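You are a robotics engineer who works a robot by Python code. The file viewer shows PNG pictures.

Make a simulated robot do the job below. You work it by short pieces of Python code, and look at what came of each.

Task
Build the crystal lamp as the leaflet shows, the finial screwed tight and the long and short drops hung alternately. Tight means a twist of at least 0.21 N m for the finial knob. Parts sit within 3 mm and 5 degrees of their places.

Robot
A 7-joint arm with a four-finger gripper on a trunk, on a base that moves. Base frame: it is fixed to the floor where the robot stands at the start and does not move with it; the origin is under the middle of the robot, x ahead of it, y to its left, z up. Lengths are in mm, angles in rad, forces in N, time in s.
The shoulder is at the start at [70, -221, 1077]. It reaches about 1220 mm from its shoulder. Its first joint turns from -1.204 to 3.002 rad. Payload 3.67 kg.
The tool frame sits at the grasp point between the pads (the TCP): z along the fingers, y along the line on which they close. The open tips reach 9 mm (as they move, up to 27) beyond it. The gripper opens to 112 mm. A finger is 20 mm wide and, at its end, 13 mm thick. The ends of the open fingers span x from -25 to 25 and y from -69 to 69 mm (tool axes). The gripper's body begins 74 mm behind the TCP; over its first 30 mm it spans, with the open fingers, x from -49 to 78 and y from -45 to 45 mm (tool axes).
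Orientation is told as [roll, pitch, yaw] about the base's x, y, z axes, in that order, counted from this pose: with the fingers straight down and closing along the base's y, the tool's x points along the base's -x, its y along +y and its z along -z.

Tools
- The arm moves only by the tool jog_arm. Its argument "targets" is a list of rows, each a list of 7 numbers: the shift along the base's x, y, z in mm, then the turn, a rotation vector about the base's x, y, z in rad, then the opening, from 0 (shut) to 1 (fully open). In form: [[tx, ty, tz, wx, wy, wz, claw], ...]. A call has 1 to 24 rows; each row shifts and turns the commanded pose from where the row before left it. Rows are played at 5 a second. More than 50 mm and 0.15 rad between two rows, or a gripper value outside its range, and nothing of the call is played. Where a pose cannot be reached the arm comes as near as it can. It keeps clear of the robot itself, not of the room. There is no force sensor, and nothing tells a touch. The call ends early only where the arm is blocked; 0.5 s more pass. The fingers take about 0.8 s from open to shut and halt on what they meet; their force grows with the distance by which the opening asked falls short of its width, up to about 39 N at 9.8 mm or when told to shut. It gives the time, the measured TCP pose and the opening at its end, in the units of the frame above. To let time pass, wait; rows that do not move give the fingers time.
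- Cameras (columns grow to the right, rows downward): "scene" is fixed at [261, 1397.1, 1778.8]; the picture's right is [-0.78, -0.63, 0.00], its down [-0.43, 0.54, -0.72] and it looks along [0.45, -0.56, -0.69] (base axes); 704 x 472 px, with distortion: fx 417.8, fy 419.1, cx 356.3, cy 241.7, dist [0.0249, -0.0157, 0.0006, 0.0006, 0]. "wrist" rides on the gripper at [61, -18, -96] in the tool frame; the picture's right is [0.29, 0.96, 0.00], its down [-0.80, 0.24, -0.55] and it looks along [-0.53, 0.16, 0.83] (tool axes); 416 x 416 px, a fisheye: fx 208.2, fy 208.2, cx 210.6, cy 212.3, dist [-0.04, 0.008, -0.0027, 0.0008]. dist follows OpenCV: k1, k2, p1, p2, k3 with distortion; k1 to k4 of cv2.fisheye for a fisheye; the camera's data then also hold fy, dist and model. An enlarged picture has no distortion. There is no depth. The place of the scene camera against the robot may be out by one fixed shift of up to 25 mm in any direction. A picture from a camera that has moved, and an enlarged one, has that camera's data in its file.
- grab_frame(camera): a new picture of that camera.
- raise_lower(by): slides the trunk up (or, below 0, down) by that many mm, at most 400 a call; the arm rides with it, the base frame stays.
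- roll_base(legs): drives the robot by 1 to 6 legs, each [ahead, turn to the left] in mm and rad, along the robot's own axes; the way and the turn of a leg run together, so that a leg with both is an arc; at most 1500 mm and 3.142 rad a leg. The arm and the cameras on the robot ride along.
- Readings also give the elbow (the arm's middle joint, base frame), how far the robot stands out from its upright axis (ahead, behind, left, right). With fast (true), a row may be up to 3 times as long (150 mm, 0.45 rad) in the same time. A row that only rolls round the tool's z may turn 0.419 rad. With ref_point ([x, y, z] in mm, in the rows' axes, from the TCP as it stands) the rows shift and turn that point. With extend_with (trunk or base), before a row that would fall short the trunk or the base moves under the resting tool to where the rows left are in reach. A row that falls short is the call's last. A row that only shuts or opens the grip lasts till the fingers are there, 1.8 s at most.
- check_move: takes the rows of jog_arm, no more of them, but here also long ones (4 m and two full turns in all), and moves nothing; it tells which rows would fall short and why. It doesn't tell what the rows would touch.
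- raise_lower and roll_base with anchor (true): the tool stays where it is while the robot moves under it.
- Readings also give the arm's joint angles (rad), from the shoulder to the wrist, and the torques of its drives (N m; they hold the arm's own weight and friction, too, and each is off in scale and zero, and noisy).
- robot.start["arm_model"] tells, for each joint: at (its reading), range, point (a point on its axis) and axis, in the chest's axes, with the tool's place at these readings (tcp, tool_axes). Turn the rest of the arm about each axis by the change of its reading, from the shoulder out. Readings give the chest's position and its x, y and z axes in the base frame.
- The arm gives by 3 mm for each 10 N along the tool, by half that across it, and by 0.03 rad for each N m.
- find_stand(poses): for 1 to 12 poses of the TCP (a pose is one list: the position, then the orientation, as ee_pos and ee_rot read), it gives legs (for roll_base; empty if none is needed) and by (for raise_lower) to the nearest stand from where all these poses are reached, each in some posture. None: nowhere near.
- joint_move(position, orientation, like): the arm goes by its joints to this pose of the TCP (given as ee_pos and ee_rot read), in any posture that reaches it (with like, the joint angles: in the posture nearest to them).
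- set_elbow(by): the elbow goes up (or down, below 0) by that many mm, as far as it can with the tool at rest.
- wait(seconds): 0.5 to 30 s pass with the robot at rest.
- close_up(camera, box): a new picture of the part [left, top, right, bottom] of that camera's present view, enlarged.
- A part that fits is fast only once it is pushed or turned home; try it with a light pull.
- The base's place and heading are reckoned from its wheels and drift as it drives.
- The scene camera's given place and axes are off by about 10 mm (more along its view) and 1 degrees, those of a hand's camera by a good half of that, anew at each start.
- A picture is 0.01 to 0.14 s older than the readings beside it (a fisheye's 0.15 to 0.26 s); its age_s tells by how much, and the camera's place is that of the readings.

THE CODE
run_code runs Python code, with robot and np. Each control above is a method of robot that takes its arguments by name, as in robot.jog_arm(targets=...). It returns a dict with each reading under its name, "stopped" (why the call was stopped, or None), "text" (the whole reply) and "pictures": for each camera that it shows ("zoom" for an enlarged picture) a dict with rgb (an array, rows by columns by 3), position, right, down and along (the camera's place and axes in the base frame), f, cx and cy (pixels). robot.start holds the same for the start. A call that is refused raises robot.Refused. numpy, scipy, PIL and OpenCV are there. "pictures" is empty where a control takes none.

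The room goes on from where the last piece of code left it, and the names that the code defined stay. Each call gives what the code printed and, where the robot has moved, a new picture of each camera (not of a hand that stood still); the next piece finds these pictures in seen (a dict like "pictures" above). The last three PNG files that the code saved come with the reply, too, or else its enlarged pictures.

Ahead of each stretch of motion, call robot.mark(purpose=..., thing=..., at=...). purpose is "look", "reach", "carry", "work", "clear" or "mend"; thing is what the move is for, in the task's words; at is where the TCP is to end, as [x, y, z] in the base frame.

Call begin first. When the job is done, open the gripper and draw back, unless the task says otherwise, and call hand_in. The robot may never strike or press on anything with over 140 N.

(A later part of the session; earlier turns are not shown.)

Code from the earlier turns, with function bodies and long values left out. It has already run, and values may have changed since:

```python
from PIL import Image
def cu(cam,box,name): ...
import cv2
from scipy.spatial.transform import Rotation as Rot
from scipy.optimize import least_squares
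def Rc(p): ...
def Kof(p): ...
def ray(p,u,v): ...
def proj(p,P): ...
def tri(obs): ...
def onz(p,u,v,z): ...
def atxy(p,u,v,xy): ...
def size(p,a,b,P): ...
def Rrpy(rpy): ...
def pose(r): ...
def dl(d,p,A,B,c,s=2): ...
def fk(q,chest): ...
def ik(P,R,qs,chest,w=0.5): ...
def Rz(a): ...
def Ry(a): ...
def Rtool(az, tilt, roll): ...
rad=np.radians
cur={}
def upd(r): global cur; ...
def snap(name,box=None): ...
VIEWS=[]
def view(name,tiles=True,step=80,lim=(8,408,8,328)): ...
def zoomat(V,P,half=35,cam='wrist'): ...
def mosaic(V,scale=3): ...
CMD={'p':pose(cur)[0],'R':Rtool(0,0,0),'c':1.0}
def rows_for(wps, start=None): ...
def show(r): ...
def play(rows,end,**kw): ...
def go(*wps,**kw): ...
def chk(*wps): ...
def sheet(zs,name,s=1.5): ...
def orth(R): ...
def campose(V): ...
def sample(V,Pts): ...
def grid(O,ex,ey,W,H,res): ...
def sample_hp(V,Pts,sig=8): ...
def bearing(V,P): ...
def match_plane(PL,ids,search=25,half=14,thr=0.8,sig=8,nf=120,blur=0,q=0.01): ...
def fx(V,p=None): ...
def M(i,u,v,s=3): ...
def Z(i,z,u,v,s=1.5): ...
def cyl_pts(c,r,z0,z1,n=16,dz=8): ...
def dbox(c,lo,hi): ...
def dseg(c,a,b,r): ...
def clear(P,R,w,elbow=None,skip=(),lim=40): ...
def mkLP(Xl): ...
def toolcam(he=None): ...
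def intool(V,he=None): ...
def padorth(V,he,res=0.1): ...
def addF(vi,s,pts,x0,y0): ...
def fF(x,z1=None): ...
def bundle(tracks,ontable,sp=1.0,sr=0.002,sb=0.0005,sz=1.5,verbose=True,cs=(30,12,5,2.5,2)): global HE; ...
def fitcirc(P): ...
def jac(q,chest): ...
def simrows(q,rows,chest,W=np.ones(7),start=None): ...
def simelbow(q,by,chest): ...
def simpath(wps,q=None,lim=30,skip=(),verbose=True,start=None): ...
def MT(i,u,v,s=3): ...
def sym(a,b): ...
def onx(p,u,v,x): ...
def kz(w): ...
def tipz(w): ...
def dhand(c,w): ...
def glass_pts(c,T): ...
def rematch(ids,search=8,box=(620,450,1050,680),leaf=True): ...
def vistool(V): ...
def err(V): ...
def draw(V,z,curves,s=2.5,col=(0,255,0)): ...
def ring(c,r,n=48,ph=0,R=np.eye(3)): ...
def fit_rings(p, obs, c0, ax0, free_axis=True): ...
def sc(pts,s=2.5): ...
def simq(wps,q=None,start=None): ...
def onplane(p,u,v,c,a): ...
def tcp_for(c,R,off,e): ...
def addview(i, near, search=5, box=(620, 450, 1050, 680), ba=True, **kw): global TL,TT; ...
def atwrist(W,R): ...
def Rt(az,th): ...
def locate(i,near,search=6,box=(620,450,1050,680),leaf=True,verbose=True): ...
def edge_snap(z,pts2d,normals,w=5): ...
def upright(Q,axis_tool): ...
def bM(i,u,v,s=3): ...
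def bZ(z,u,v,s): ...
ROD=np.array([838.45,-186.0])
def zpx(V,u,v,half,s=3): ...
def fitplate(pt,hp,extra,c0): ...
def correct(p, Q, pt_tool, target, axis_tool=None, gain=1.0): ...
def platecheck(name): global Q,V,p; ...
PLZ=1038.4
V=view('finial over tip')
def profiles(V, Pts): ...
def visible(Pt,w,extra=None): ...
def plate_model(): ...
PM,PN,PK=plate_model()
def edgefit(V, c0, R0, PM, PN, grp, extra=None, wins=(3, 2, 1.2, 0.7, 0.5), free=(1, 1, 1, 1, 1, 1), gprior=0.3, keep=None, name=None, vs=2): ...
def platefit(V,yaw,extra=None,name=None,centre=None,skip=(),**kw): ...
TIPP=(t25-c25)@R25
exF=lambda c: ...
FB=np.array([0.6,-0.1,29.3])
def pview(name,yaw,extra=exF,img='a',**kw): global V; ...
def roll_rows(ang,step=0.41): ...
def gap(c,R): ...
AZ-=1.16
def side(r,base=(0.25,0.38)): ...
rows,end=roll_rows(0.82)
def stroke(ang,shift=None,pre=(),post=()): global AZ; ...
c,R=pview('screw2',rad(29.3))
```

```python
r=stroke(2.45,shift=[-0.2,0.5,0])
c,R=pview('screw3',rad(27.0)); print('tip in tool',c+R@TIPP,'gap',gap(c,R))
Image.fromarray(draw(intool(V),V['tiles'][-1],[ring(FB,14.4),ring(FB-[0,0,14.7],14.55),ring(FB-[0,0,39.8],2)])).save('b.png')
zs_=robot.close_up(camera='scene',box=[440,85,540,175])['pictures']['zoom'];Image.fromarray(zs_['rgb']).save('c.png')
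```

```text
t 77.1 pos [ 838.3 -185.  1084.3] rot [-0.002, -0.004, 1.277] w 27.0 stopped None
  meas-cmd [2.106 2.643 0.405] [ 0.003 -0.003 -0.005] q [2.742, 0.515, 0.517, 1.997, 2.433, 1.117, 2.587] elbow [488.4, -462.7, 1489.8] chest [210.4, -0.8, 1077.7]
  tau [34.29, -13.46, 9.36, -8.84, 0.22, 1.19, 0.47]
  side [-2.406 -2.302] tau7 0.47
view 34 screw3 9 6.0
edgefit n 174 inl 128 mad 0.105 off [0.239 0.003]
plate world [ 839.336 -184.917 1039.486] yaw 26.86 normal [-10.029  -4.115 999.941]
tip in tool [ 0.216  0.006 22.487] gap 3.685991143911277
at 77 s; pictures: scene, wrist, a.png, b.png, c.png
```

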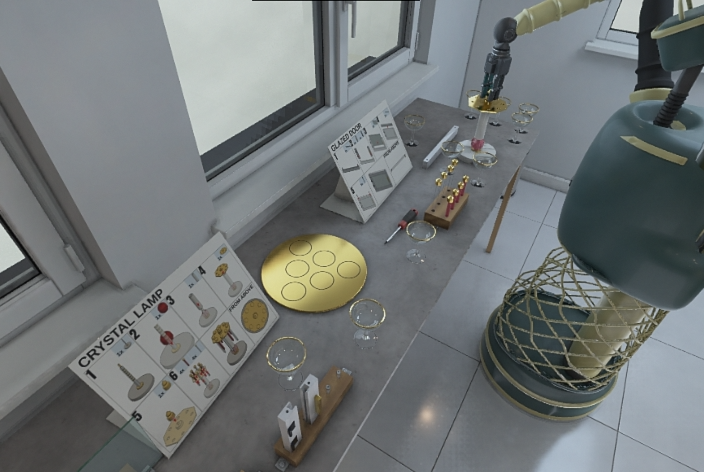

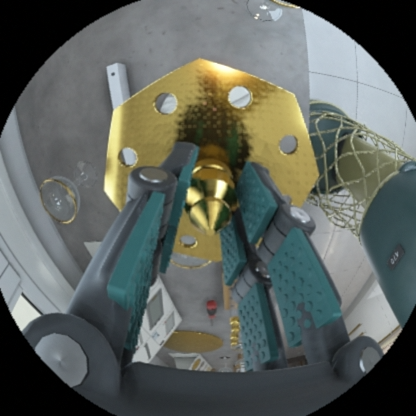

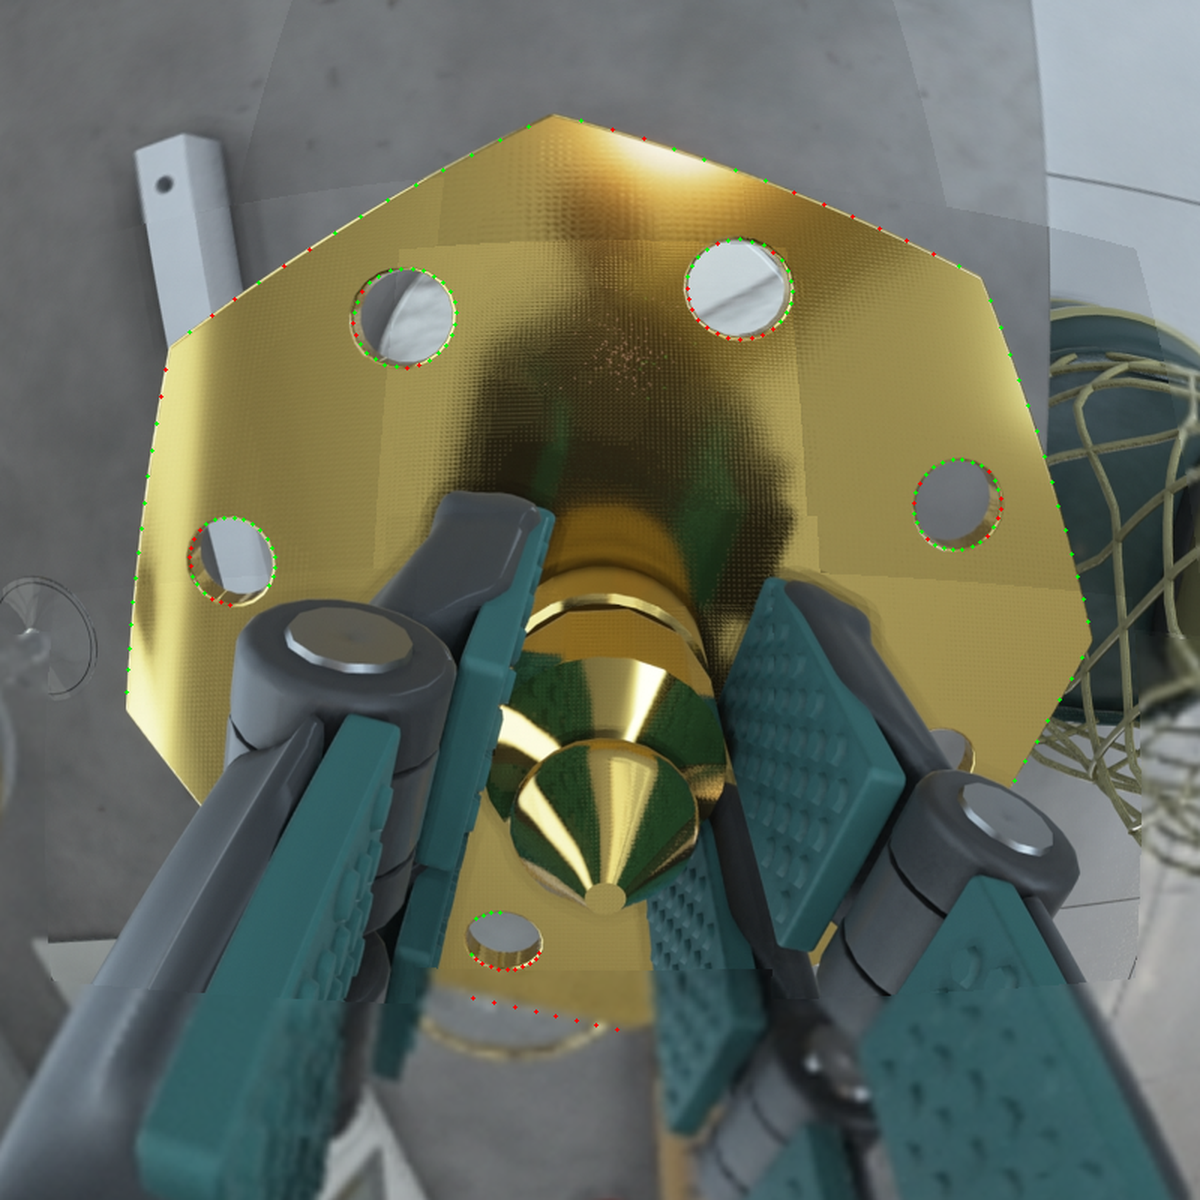

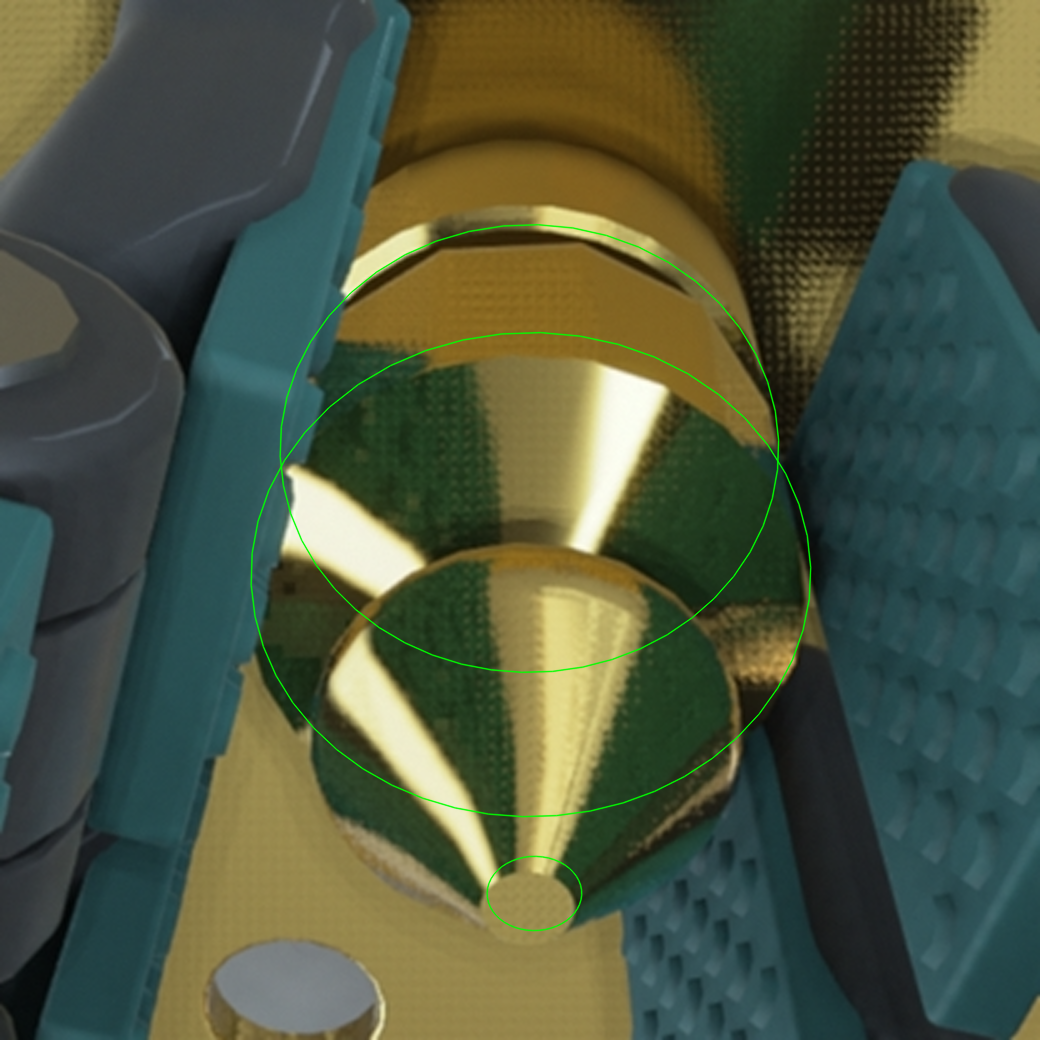

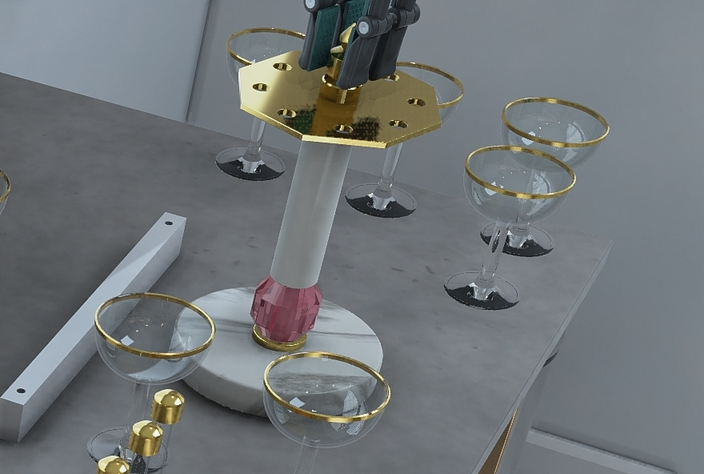

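```python
robot.mark(purpose='work',thing='finial',at=CMD['p'].round(1).tolist())
r=stroke(-5.72,pre=[(None,None,40/112)])
def finfit(V,c,R,img='b'):
    # finial pose in the tool frame, from its tip (found by edges) on the rod's axis
    ax=R[:,2]; base=c+R@np.r_[TIPP[:2],0]; return base,ax
exO=lambda c:np.minimum(dseg(c,(0,0,28),(0,0,16),17),dseg(c,(0,0,16),(0,0,-2),13))
c,R=pview('regrip1',rad(27.0),extra=exO); print('tip in tool',c+R@TIPP,'hub top z',(c+R[:,2]*12.6)[2])
b0=c+R@np.r_[TIPP[:2],12.6]
def finrings(b,ax): return [ring(b,14.4),ring(b+14.7*ax,14.55),ring(b+39.8*ax,2)]
Image.fromarray(draw(intool(V),V['tiles'][-1],finrings(b0+3.5*R[:,2],R[:,2])+[ring(c+12.6*R[:,2],14)])).save('b.png')
zs_=robot.close_up(camera='scene',box=[465,75,515,110])['pictures']['zoom'];Image.fromarray(zs_['rgb']).save('c.png')
```

```text
t 80.8 pos [ 836.8 -186.4 1083.8] rot [0.005, -0.003, 0.724] w 40.0 stopped None
  meas-cmd [ 0.606  1.243 -0.095] [0.006 0.001 0.006] q [2.11, 0.876, 1.388, 1.997, 1.981, 1.641, -2.761] elbow [591.7, -596.8, 1256.4] chest [209.5, -1.2, 1075.5]
  tau [42.13, -12.63, 15.75, -3.74, 0.24, 0.35, 0.47]
  side [0.092 0.092] tau7 0.47
view 35 regrip1 9 5.1
edgefit n 117 inl 63 mad 0.187 off [ 0.046 -0.179]
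plate world [ 838.048 -186.146 1037.884] yaw 29.09 normal [ -8.358 -75.313 997.125]
tip in tool [ 3.253 -2.49  25.185] hub top z 35.596461022965684
at 81 s; pictures: scene, wrist, a.png, b.png, c.png
```

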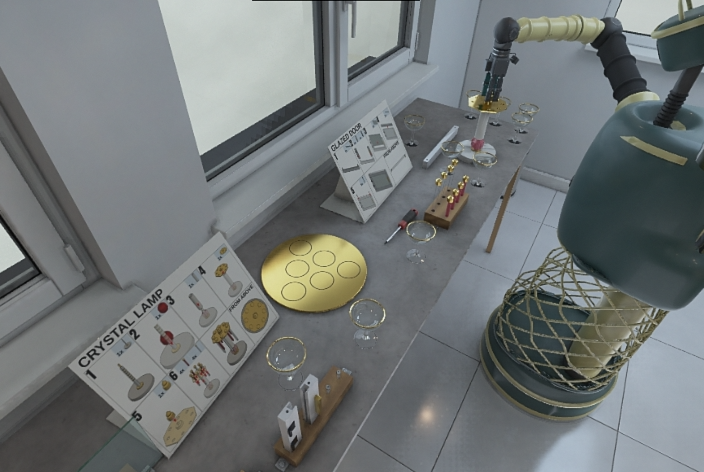

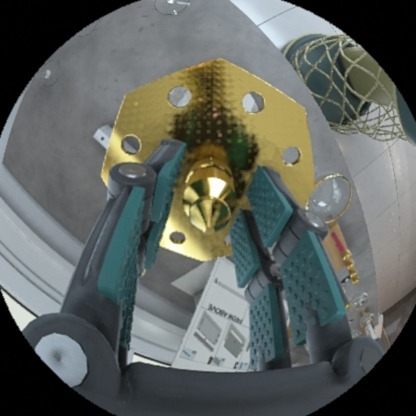

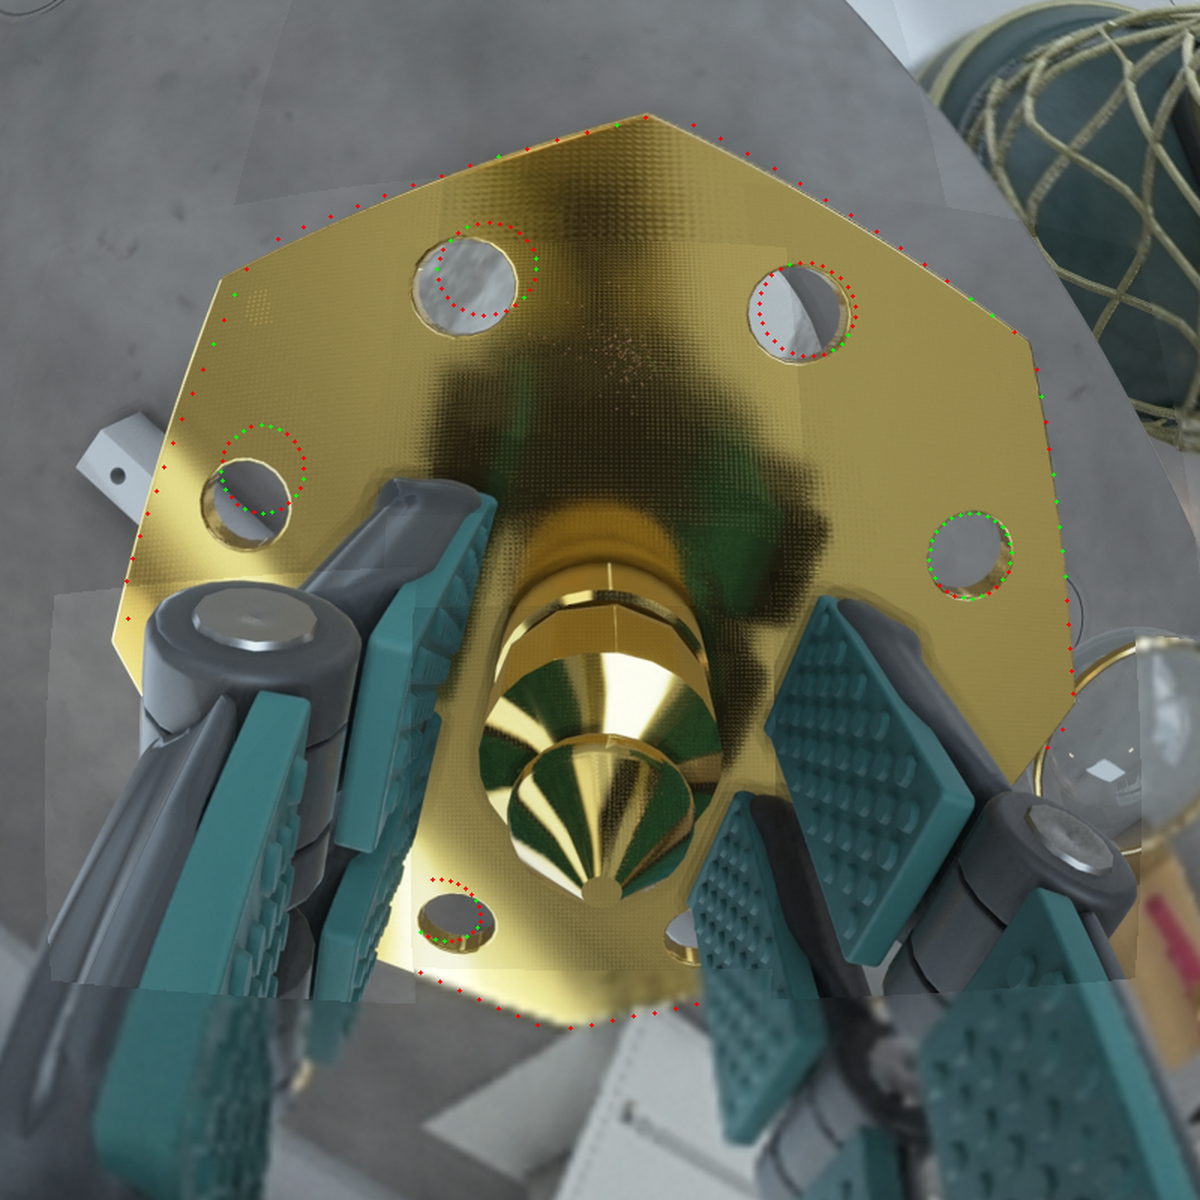

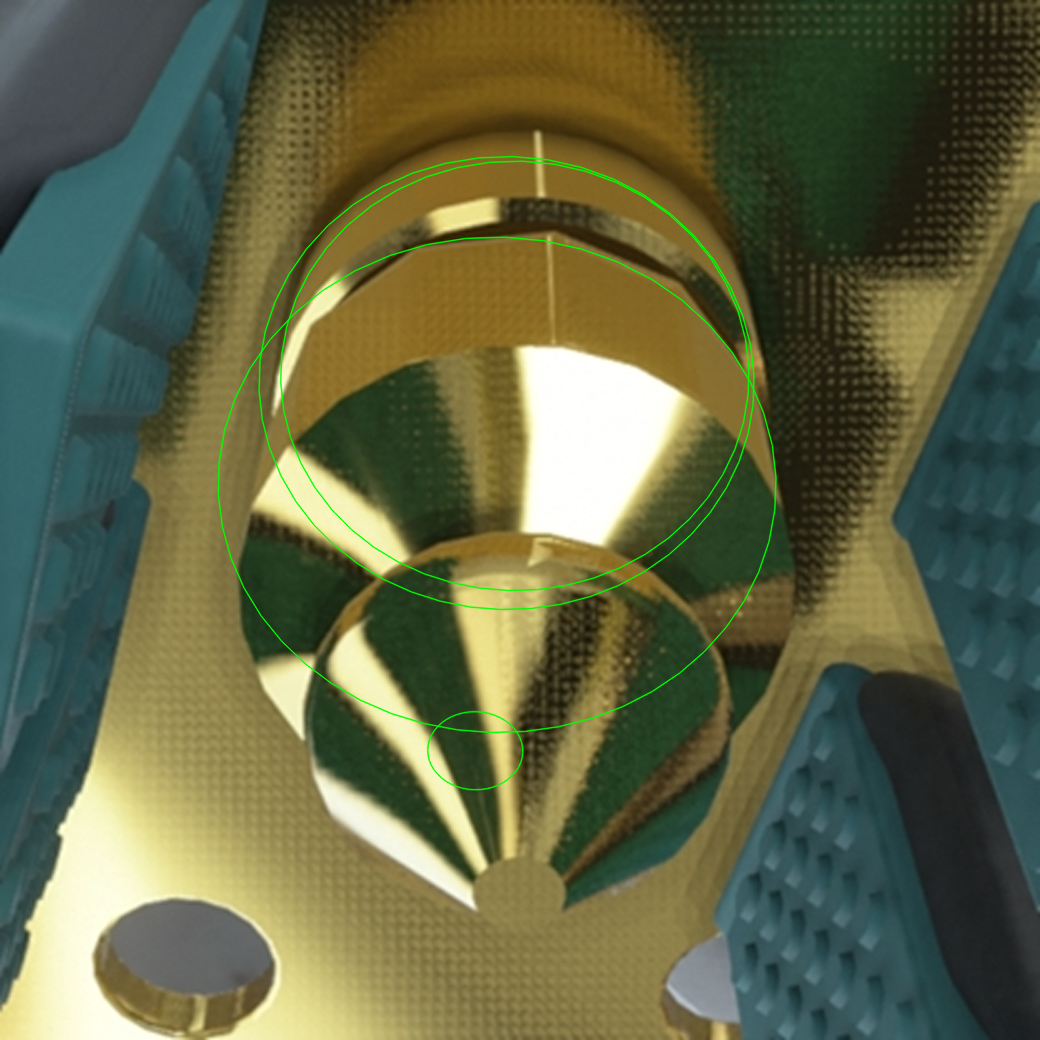

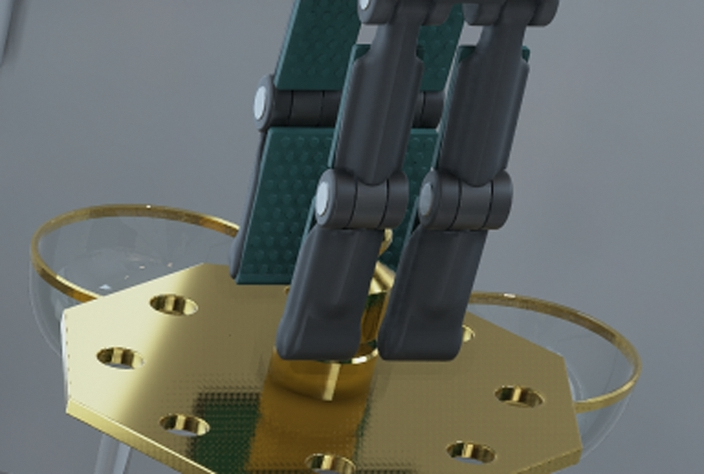

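```python
def coarse(V,c0,R0,extra,yr=22,keep=None):
    res=0.4; G=grid(c0-100*R0[:,0]-100*R0[:,1],R0[:,0],R0[:,1],200,200,res)
    im,ff=sample(intool(V),G); g=cv2.GaussianBlur(np.log(im.astype('f4')+25),(0,0),1.2)
    gx=cv2.Sobel(g,-1,1,0);gy=cv2.Sobel(g,-1,0,1); best=(-1,)
    for ya in np.arange(-yr,yr+.1,1.0):
        Pm=PM@Rz(rad(ya)).T;Nm=PN@Rz(rad(ya)).T; vis=visible(c0+Pm@R0.T,V['r']['width'],extra)
        if keep is not None: vis&=keep
        Pm=Pm[vis];Nm=Nm[vis]; d=np.arange(-6,6.1,0.4);dx,dy=[a.ravel() for a in np.meshgrid(d,d)]
        u=np.round((Pm[None,:,0]+dx[:,None]+100)/res).astype(int);v=np.round((Pm[None,:,1]+dy[:,None]+100)/res).astype(int)
        s_=np.minimum(np.linalg.norm(gx[v,u]*Nm[None,:,0,None]+gy[v,u]*Nm[None,:,1,None],axis=2),0.6).mean(1); k=s_.argmax()
        if s_[k]>best[0]: best=(s_[k],ya,dx[k],dy[k])
    return c0+R0@[best[2],best[3],0],R0@Rz(rad(best[1]))
def platefit(V,yaw,extra=None,name=None,centre=None,skip=(),yr=8,**kw):
    p,Q=vistool(V); centre=np.r_[ROD,PLZ] if centre is None else centre; keep=~np.isin(PK,skip)
    c,R=coarse(V,(centre-p)@Q,Q.T@Rz(yaw),extra,yr,keep)
    c,R=edgefit(V,c,R,PM,PN,(PK>7).astype(int),extra,wins=(2,1.2,0.8),free=(1,1,1,0,0,1),keep=keep)
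    c,R=edgefit(V,c,R,PM,PN,(PK>7).astype(int),extra,wins=(0.8,0.6,0.5),name=name,keep=keep,**kw)
    Rw=Q@R; print('plate world',p+Q@c,'yaw',np.degrees(np.arctan2(Rw[1,0],Rw[0,0])).round(2),'normal',Rw[:,2]*1000)
    return c,R
c,R=platefit(V,rad(27),exO,'a',yr=20); print('tip in tool',c+R@TIPP,'hub top z',(c+R[:,2]*12.6)[2])
b0=c+R@np.r_[TIPP[:2],12.6]
Image.fromarray(draw(intool(V),V['tiles'][-1],finrings(b0+3.5*R[:,2],R[:,2])+[ring(c+12.6*R[:,2],14)])).save('b.png')
```

```text
edgefit n 187 inl 126 mad 0.121 off [ 0.082 -0.232]
edgefit n 177 inl 123 mad 0.078 off [ 0.061 -0.141]
plate world [ 839.018 -184.548 1040.055] yaw 31.57 normal [  -0.849    0.344 1000.   ]
tip in tool [ 0.143 -0.766 22.9  ] hub top z 33.40598612356176
at 81 s; pictures: a.png, b.png
```

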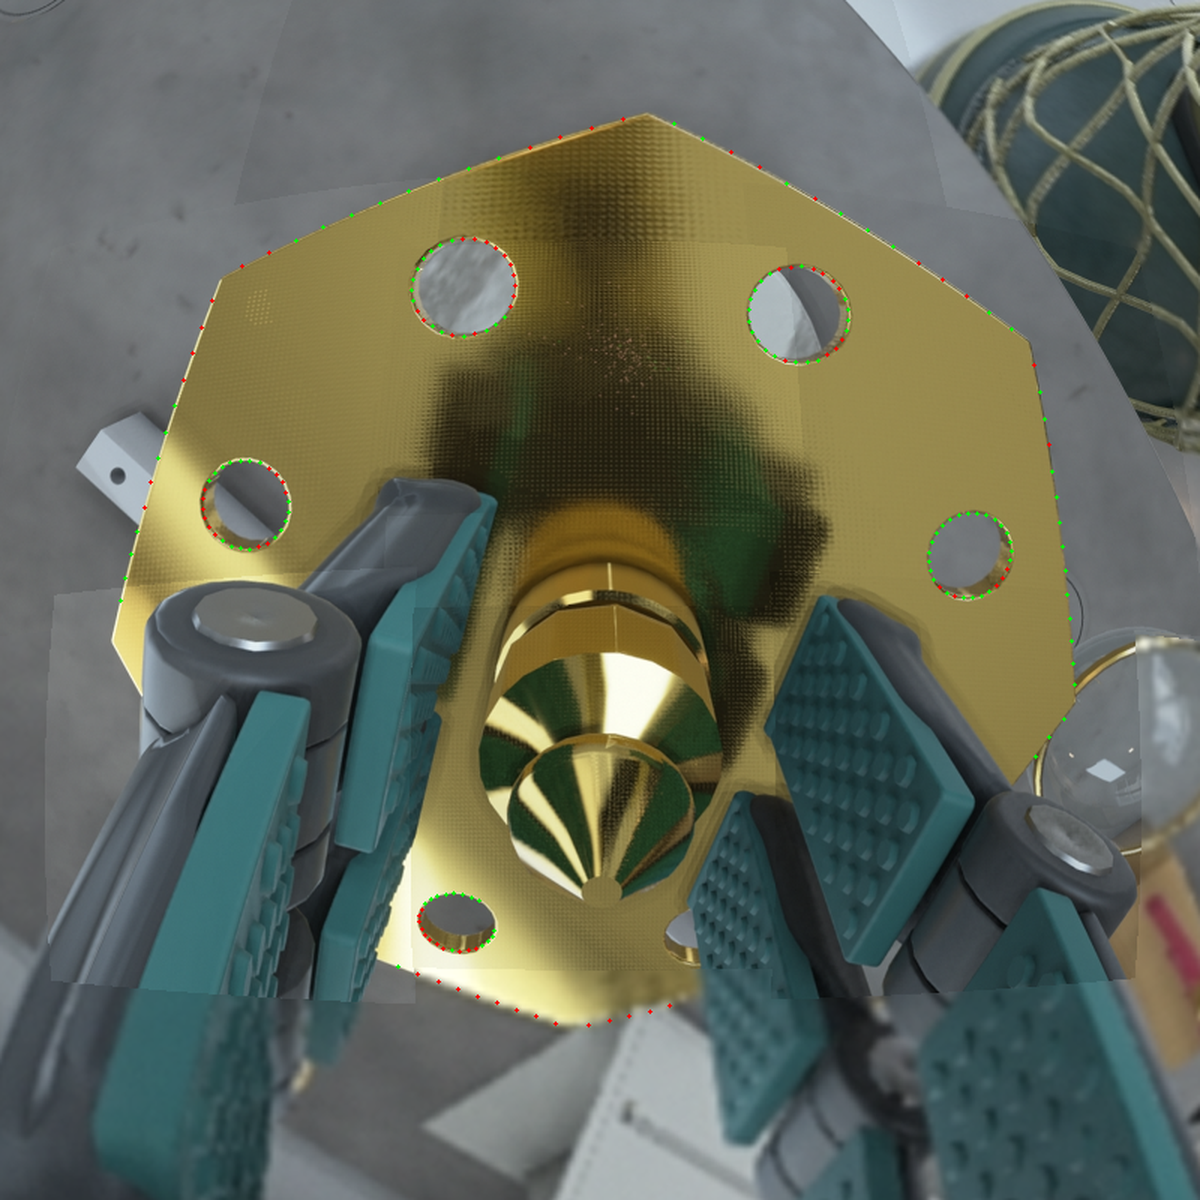

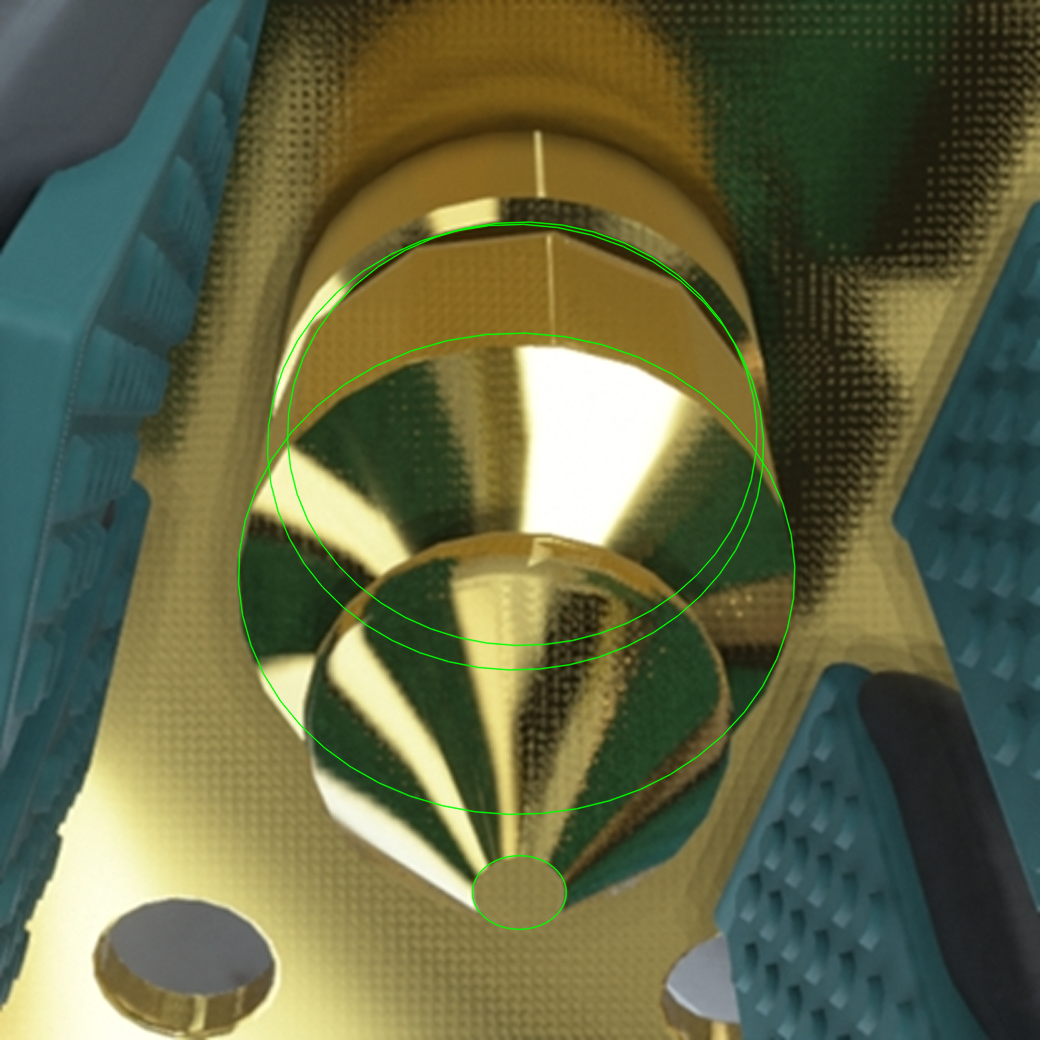

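```python
REF=[(V,c,R)]
G=np.array([836.55,-187.65,CMD['p'][2]-0.6]); print(CMD['p'],G)
robot.mark(purpose='work',thing='finial',at=G.round(1).tolist())
r=stroke(5.72,pre=[(G,None,32/112),(None,None,21/112),(G-[0,0,1.0],None,None)])
c,R=pview('screw4',rad(30.0),yr=20); print('tip in tool',c+R@TIPP,'hub top z',(c+R[:,2]*12.6)[2])
Image.fromarray(draw(intool(V),V['tiles'][-1],[ring(FB,14.4),ring(FB-[0,0,14.7],14.55),ring(FB-[0,0,39.8],2)])).save('b.png')
```

```text
[ 836.194 -187.643 1083.895] [ 836.55  -187.65  1083.295]
t 85.2 pos [ 838.7 -187.  1083.5] rot [0.003, -0.002, 1.277] w 27.0 stopped None
  meas-cmd [2.15  0.65  1.205] [ 0.003  0.002 -0.005] q [2.726, 0.534, 0.538, 1.993, 2.414, 1.136, 2.602] elbow [492.9, -472.0, 1479.8] chest [209.2, -0.9, 1075.6]
  tau [35.46, -13.26, 9.67, -11.31, -0.44, -0.2, 0.31]
  side [ 3.864 -0.713] tau7 0.31
view 36 screw4 9 6.6
edgefit n 181 inl 123 mad 0.112 off [0.289 0.02 ]
edgefit n 181 inl 126 mad 0.11 off [0.271 0.   ]
plate world [ 839.353 -184.079 1040.264] yaw 23.47 normal [ -1.25   -7.538 999.971]
tip in tool [-0.565 -0.182 21.054] hub top z 31.5507476685446
at 85 s; pictures: scene, wrist, a.png, b.png
```

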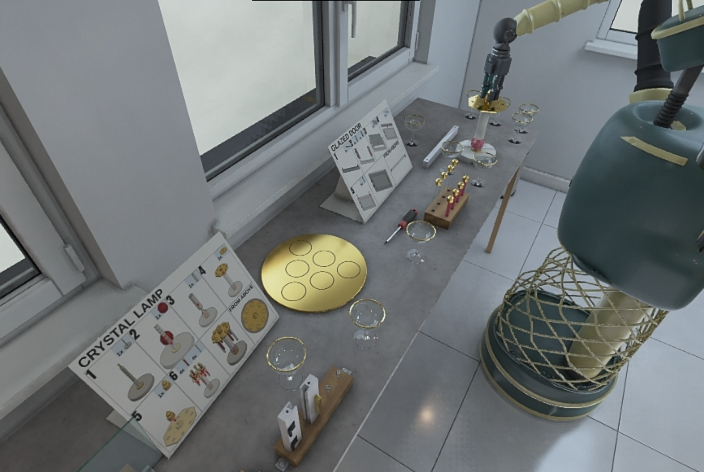

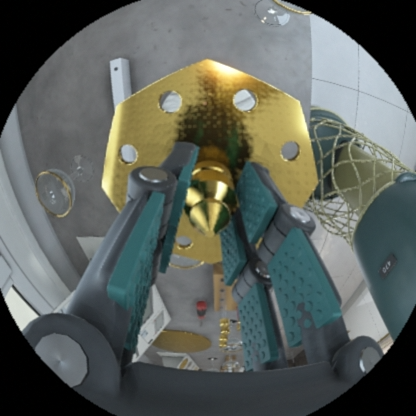

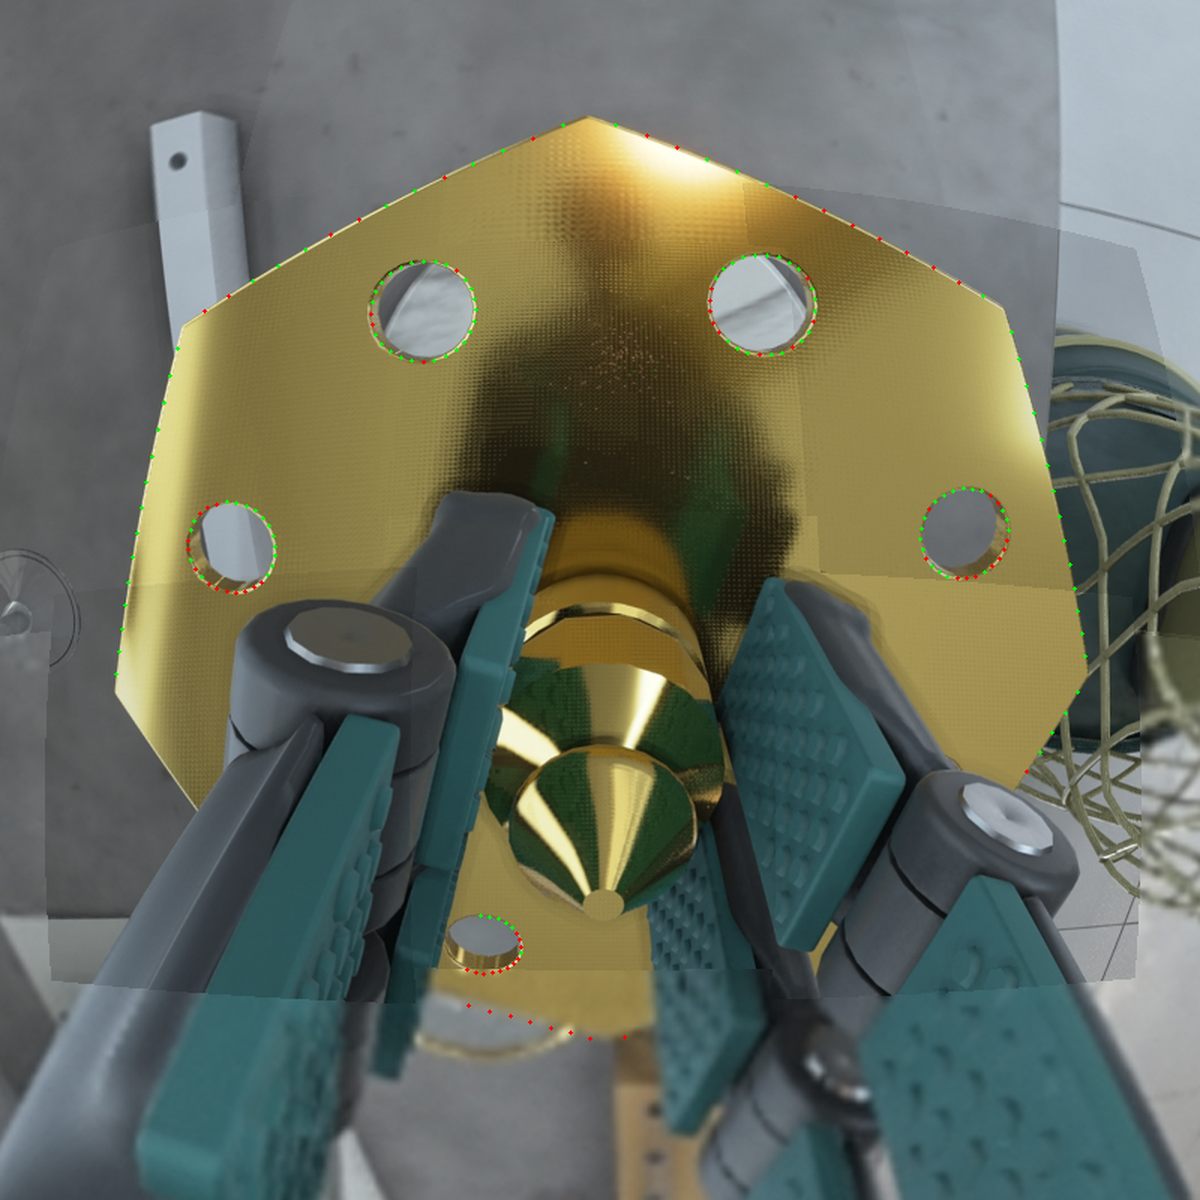

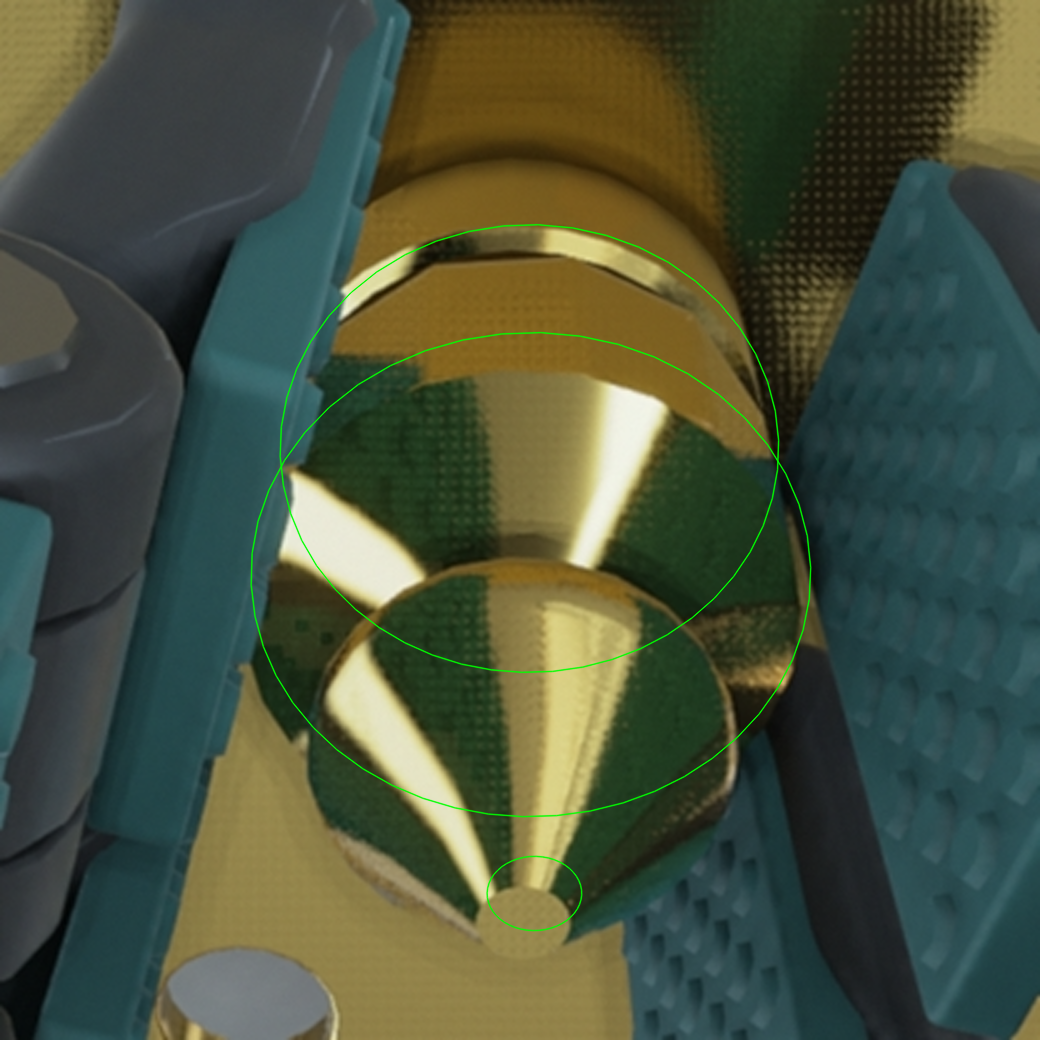

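```python
import os,glob
fs=sorted(glob.glob('*.png'),key=os.path.getmtime); print(len(fs),fs[-45:])
zs_a=robot.close_up(camera='scene',box=[440,85,540,175])['pictures']['zoom']
zs_b=robot.close_up(camera='scene',box=[465,75,515,110])['pictures']['zoom']
print(zs_a['f'],zs_b['f'],[v['w']['age_s'] for v in VIEWS[-8:]])
Image.fromarray(zs_a['rgb']).save('a.png');Image.fromarray(zs_b['rgb']).save('b.png')
```

```text
3 ['c.png', 'a.png', 'b.png']
2210.8 5686.4 [0.193, 0.19, 0.187, 0.212, 0.193, 0.2, 0.203, 0.204]
at 85 s; pictures: a.png, b.png
```

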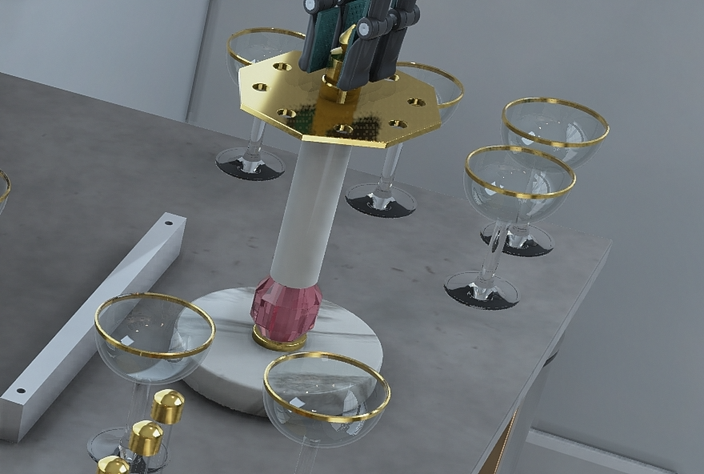

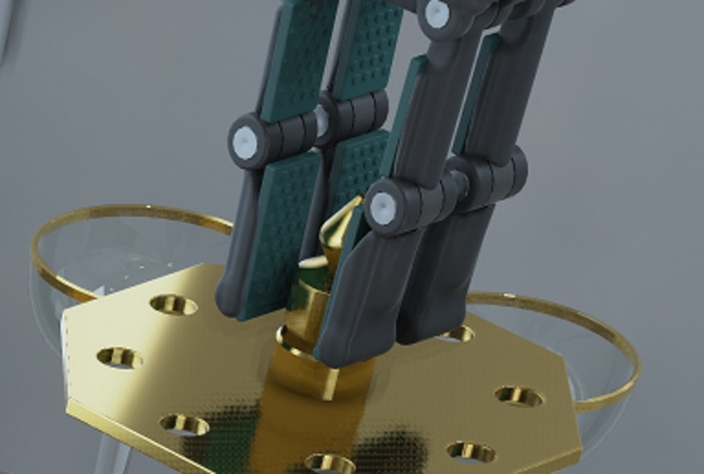

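```python
hs=[(173.5,304.5),(120.5,357),(185.5,424.5),(330,463.5),(472,452.5),(520,396)]
Hw=np.array([onz(zs_b,u,v,1030) for u,v in hs]); c_,r_,_=fitcirc(Hw); print(c_,r_,np.degrees(np.arctan2(*(Hw[:,:2]-c_).T[::-1])))
def sfit(z,hs):
    Hw=np.array([onz(z,u,v,1030) for u,v in hs]); c_=fitcirc(Hw)[0]; an=np.arctan2(*(Hw[:,:2]-c_).T[::-1]); ks=np.round((an-rad(29.3))/(np.pi/4))
    def mod(x): return x[:3]+(58*np.c_[np.cos(x[5]+ks*np.pi/4),np.sin(x[5]+ks*np.pi/4),0*ks])@Rot.from_rotvec([x[3],x[4],0]).as_matrix().T
    s=least_squares(lambda x:np.r_[(proj(z,mod(x))-hs).ravel()/0.5,x[3:5]/0.02],np.r_[c_,1030,0,0,rad(29.3)],x_scale=[1,1,1,.01,.01,.01]); return s.x,s.fun
SX,res=sfit(zs_b,np.array(hs));print(SX,np.degrees(SX[5]),res)
SR=Rot.from_rotvec([SX[3],SX[4],0]).as_matrix()@Rz(SX[5])
def sheight(z,u,v):
    hh=np.arange(30,70,0.05); q=proj(z,SX[:3]+np.c_[0*hh+TIPP[0],0*hh+TIPP[1],hh]@SR.T); k=np.linalg.norm(q-[u,v],axis=1).argmin(); return hh[k],q[k]-[u,v]
im=cv2.resize(zs_b['rgb'][160:400,240:440],None,fx=5,fy=5,interpolation=cv2.INTER_CUBIC)
for h,r_ in [(12.6,14),(12.6+2.5,14.4),(12.6+2.5+14.7,14.5),(12.6+2.5+39.3,2)]:
    o_=[0,0] if h==12.6 else TIPP[:2]
    q=(proj(zs_b,SX[:3]+ring([*o_,h],r_)@SR.T)-[240,160]+.5)*5-.5; cv2.polylines(im,[(q*16).round().astype(np.int32)],False,(255,0,255),1,cv2.LINE_AA,4)
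Image.fromarray(im).save('a.png'); SREF=[zs_b]
```

```text
[ 842.981 -159.108] 57.080332899356144 [ -15.325   27.113   73.028  118.243  161.585 -155.333]
[ 851.899 -181.558 1018.452    0.021   -0.015    0.506] 29.001923145546296 [ 0.283 -0.405  0.704  0.918 -2.194 -1.061  2.104  1.077 -0.691 -0.767 -0.204  0.239  1.055 -0.766]
at 85 s; pictures: a.png
```

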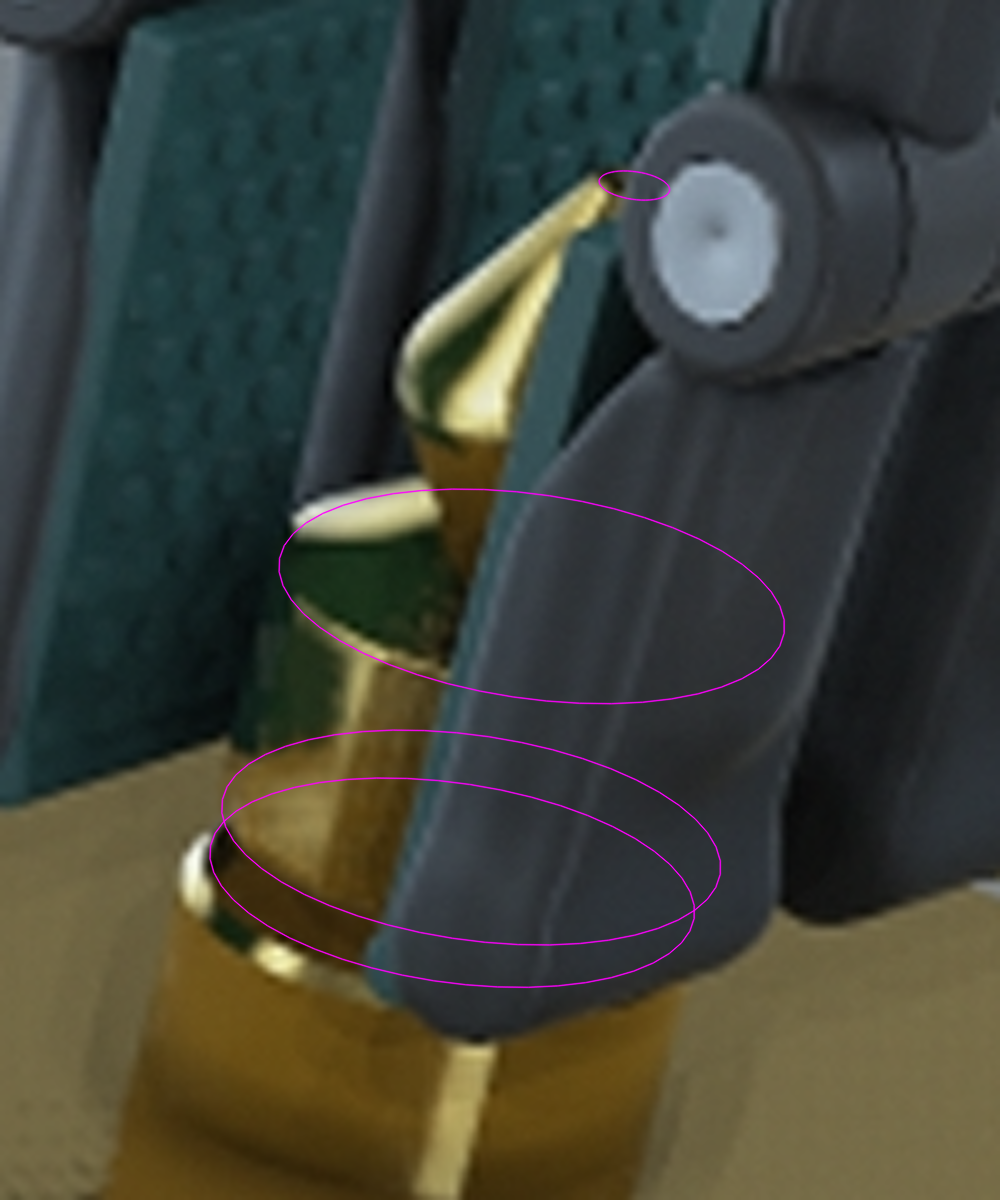

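```python
def scheck(img='a',g=None):
    z=robot.close_up(camera='scene',box=[465,75,515,110])['pictures']['zoom']; SREF.append(z)
    ims=[cv2.resize(q['rgb'][170:390,255:375],None,fx=5,fy=5,interpolation=cv2.INTER_CUBIC) for q in SREF[-2:]]
    im=np.hstack(ims)
    for y in range(0,1100,100): cv2.line(im,(0,y),(1200,y),(255,0,255),1)
    Image.fromarray(im).save(img+'.png')
    a_=cv2.cvtColor(SREF[-2]['rgb'],cv2.COLOR_RGB2GRAY).astype('f4');b_=cv2.cvtColor(z['rgb'],cv2.COLOR_RGB2GRAY).astype('f4')
    for nm,(x0,y0,x1,y1) in {'bulb':(318,200,348,250),'hole':(150,285,200,320),'hole2':(495,380,548,412)}.items():
        Wm=np.eye(2,3,dtype='f4');Wm[:,2]=[x0,y0]
        try: cc,Wm=cv2.findTransformECC(a_[y0:y1,x0:x1],b_,Wm,cv2.MOTION_TRANSLATION); print(nm,round(cc,2),(Wm[:,2]-[x0,y0]),'px; 2.8 px per mm')
        except Exception as ex: print(nm,'fail')
G=np.array([836.4,-187.55,CMD['p'][2]])
robot.mark(purpose='work',thing='finial',at=G.round(1).tolist())
r=stroke(-5.72,pre=[(None,None,40/112)])
r=stroke(5.72,pre=[(G,None,32/112),(None,None,21/112),(G-[0,0,1.0],None,None)],post=[(None,None,None)])
c,R=pview('screw5',rad(29.3),img='b'); print('tip in tool',c+R@TIPP,'hub top z',(c+R[:,2]*12.6)[2])
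scheck()
```

```text
t 88.9 pos [ 840.6 -187.4 1081.5] rot [0.005, -0.001, 0.727] w 40.5 stopped None
  meas-cmd [ 4.05   0.25  -0.795] [0.004 0.003 0.009] q [2.101, 0.876, 1.391, 1.993, 1.974, 1.646, -2.765] elbow [596.2, -599.5, 1254.0] chest [210.4, -0.9, 1078.4]
  tau [42.05, -11.91, 16.51, -3.66, 0.19, 0.47, 0.55]
  side [ 0.053 -0.441] tau7 0.55
t 93.2 pos [ 839.2 -186.  1080.8] rot [0.004, -0.001, 1.282] w 27.0 stopped None
  meas-cmd [ 2.8    1.55  -0.495] [0.002 0.004 0.   ] q [2.717, 0.546, 0.552, 1.997, 2.398, 1.143, 2.613] elbow [495.5, -472.7, 1475.5] chest [210.2, -0.1, 1075.9]
  tau [36.96, -13.51, 10.15, -10.08, -0.12, 0.84, 0.41]
  side [-0.238 -2.51 ] tau7 0.41
view 37 screw5 9 5.7
edgefit n 180 inl 132 mad 0.106 off [ 0.274 -0.007]
edgefit n 179 inl 132 mad 0.109 off [ 0.236 -0.015]
plate world [ 839.593 -184.202 1039.926] yaw 24.75 normal [ -1.057  -2.218 999.997]
tip in tool [ 0.125 -0.061 19.746] hub top z 30.24693735983561
bulb 0.99 [-0.769  3.873] px; 2.8 px per mm
hole 1.0 [ 0.093 -0.007] px; 2.8 px per mm
hole2 1.0 [0.048 0.002] px; 2.8 px per mm
at 93 s; pictures: scene, wrist, b.png, a.png
```

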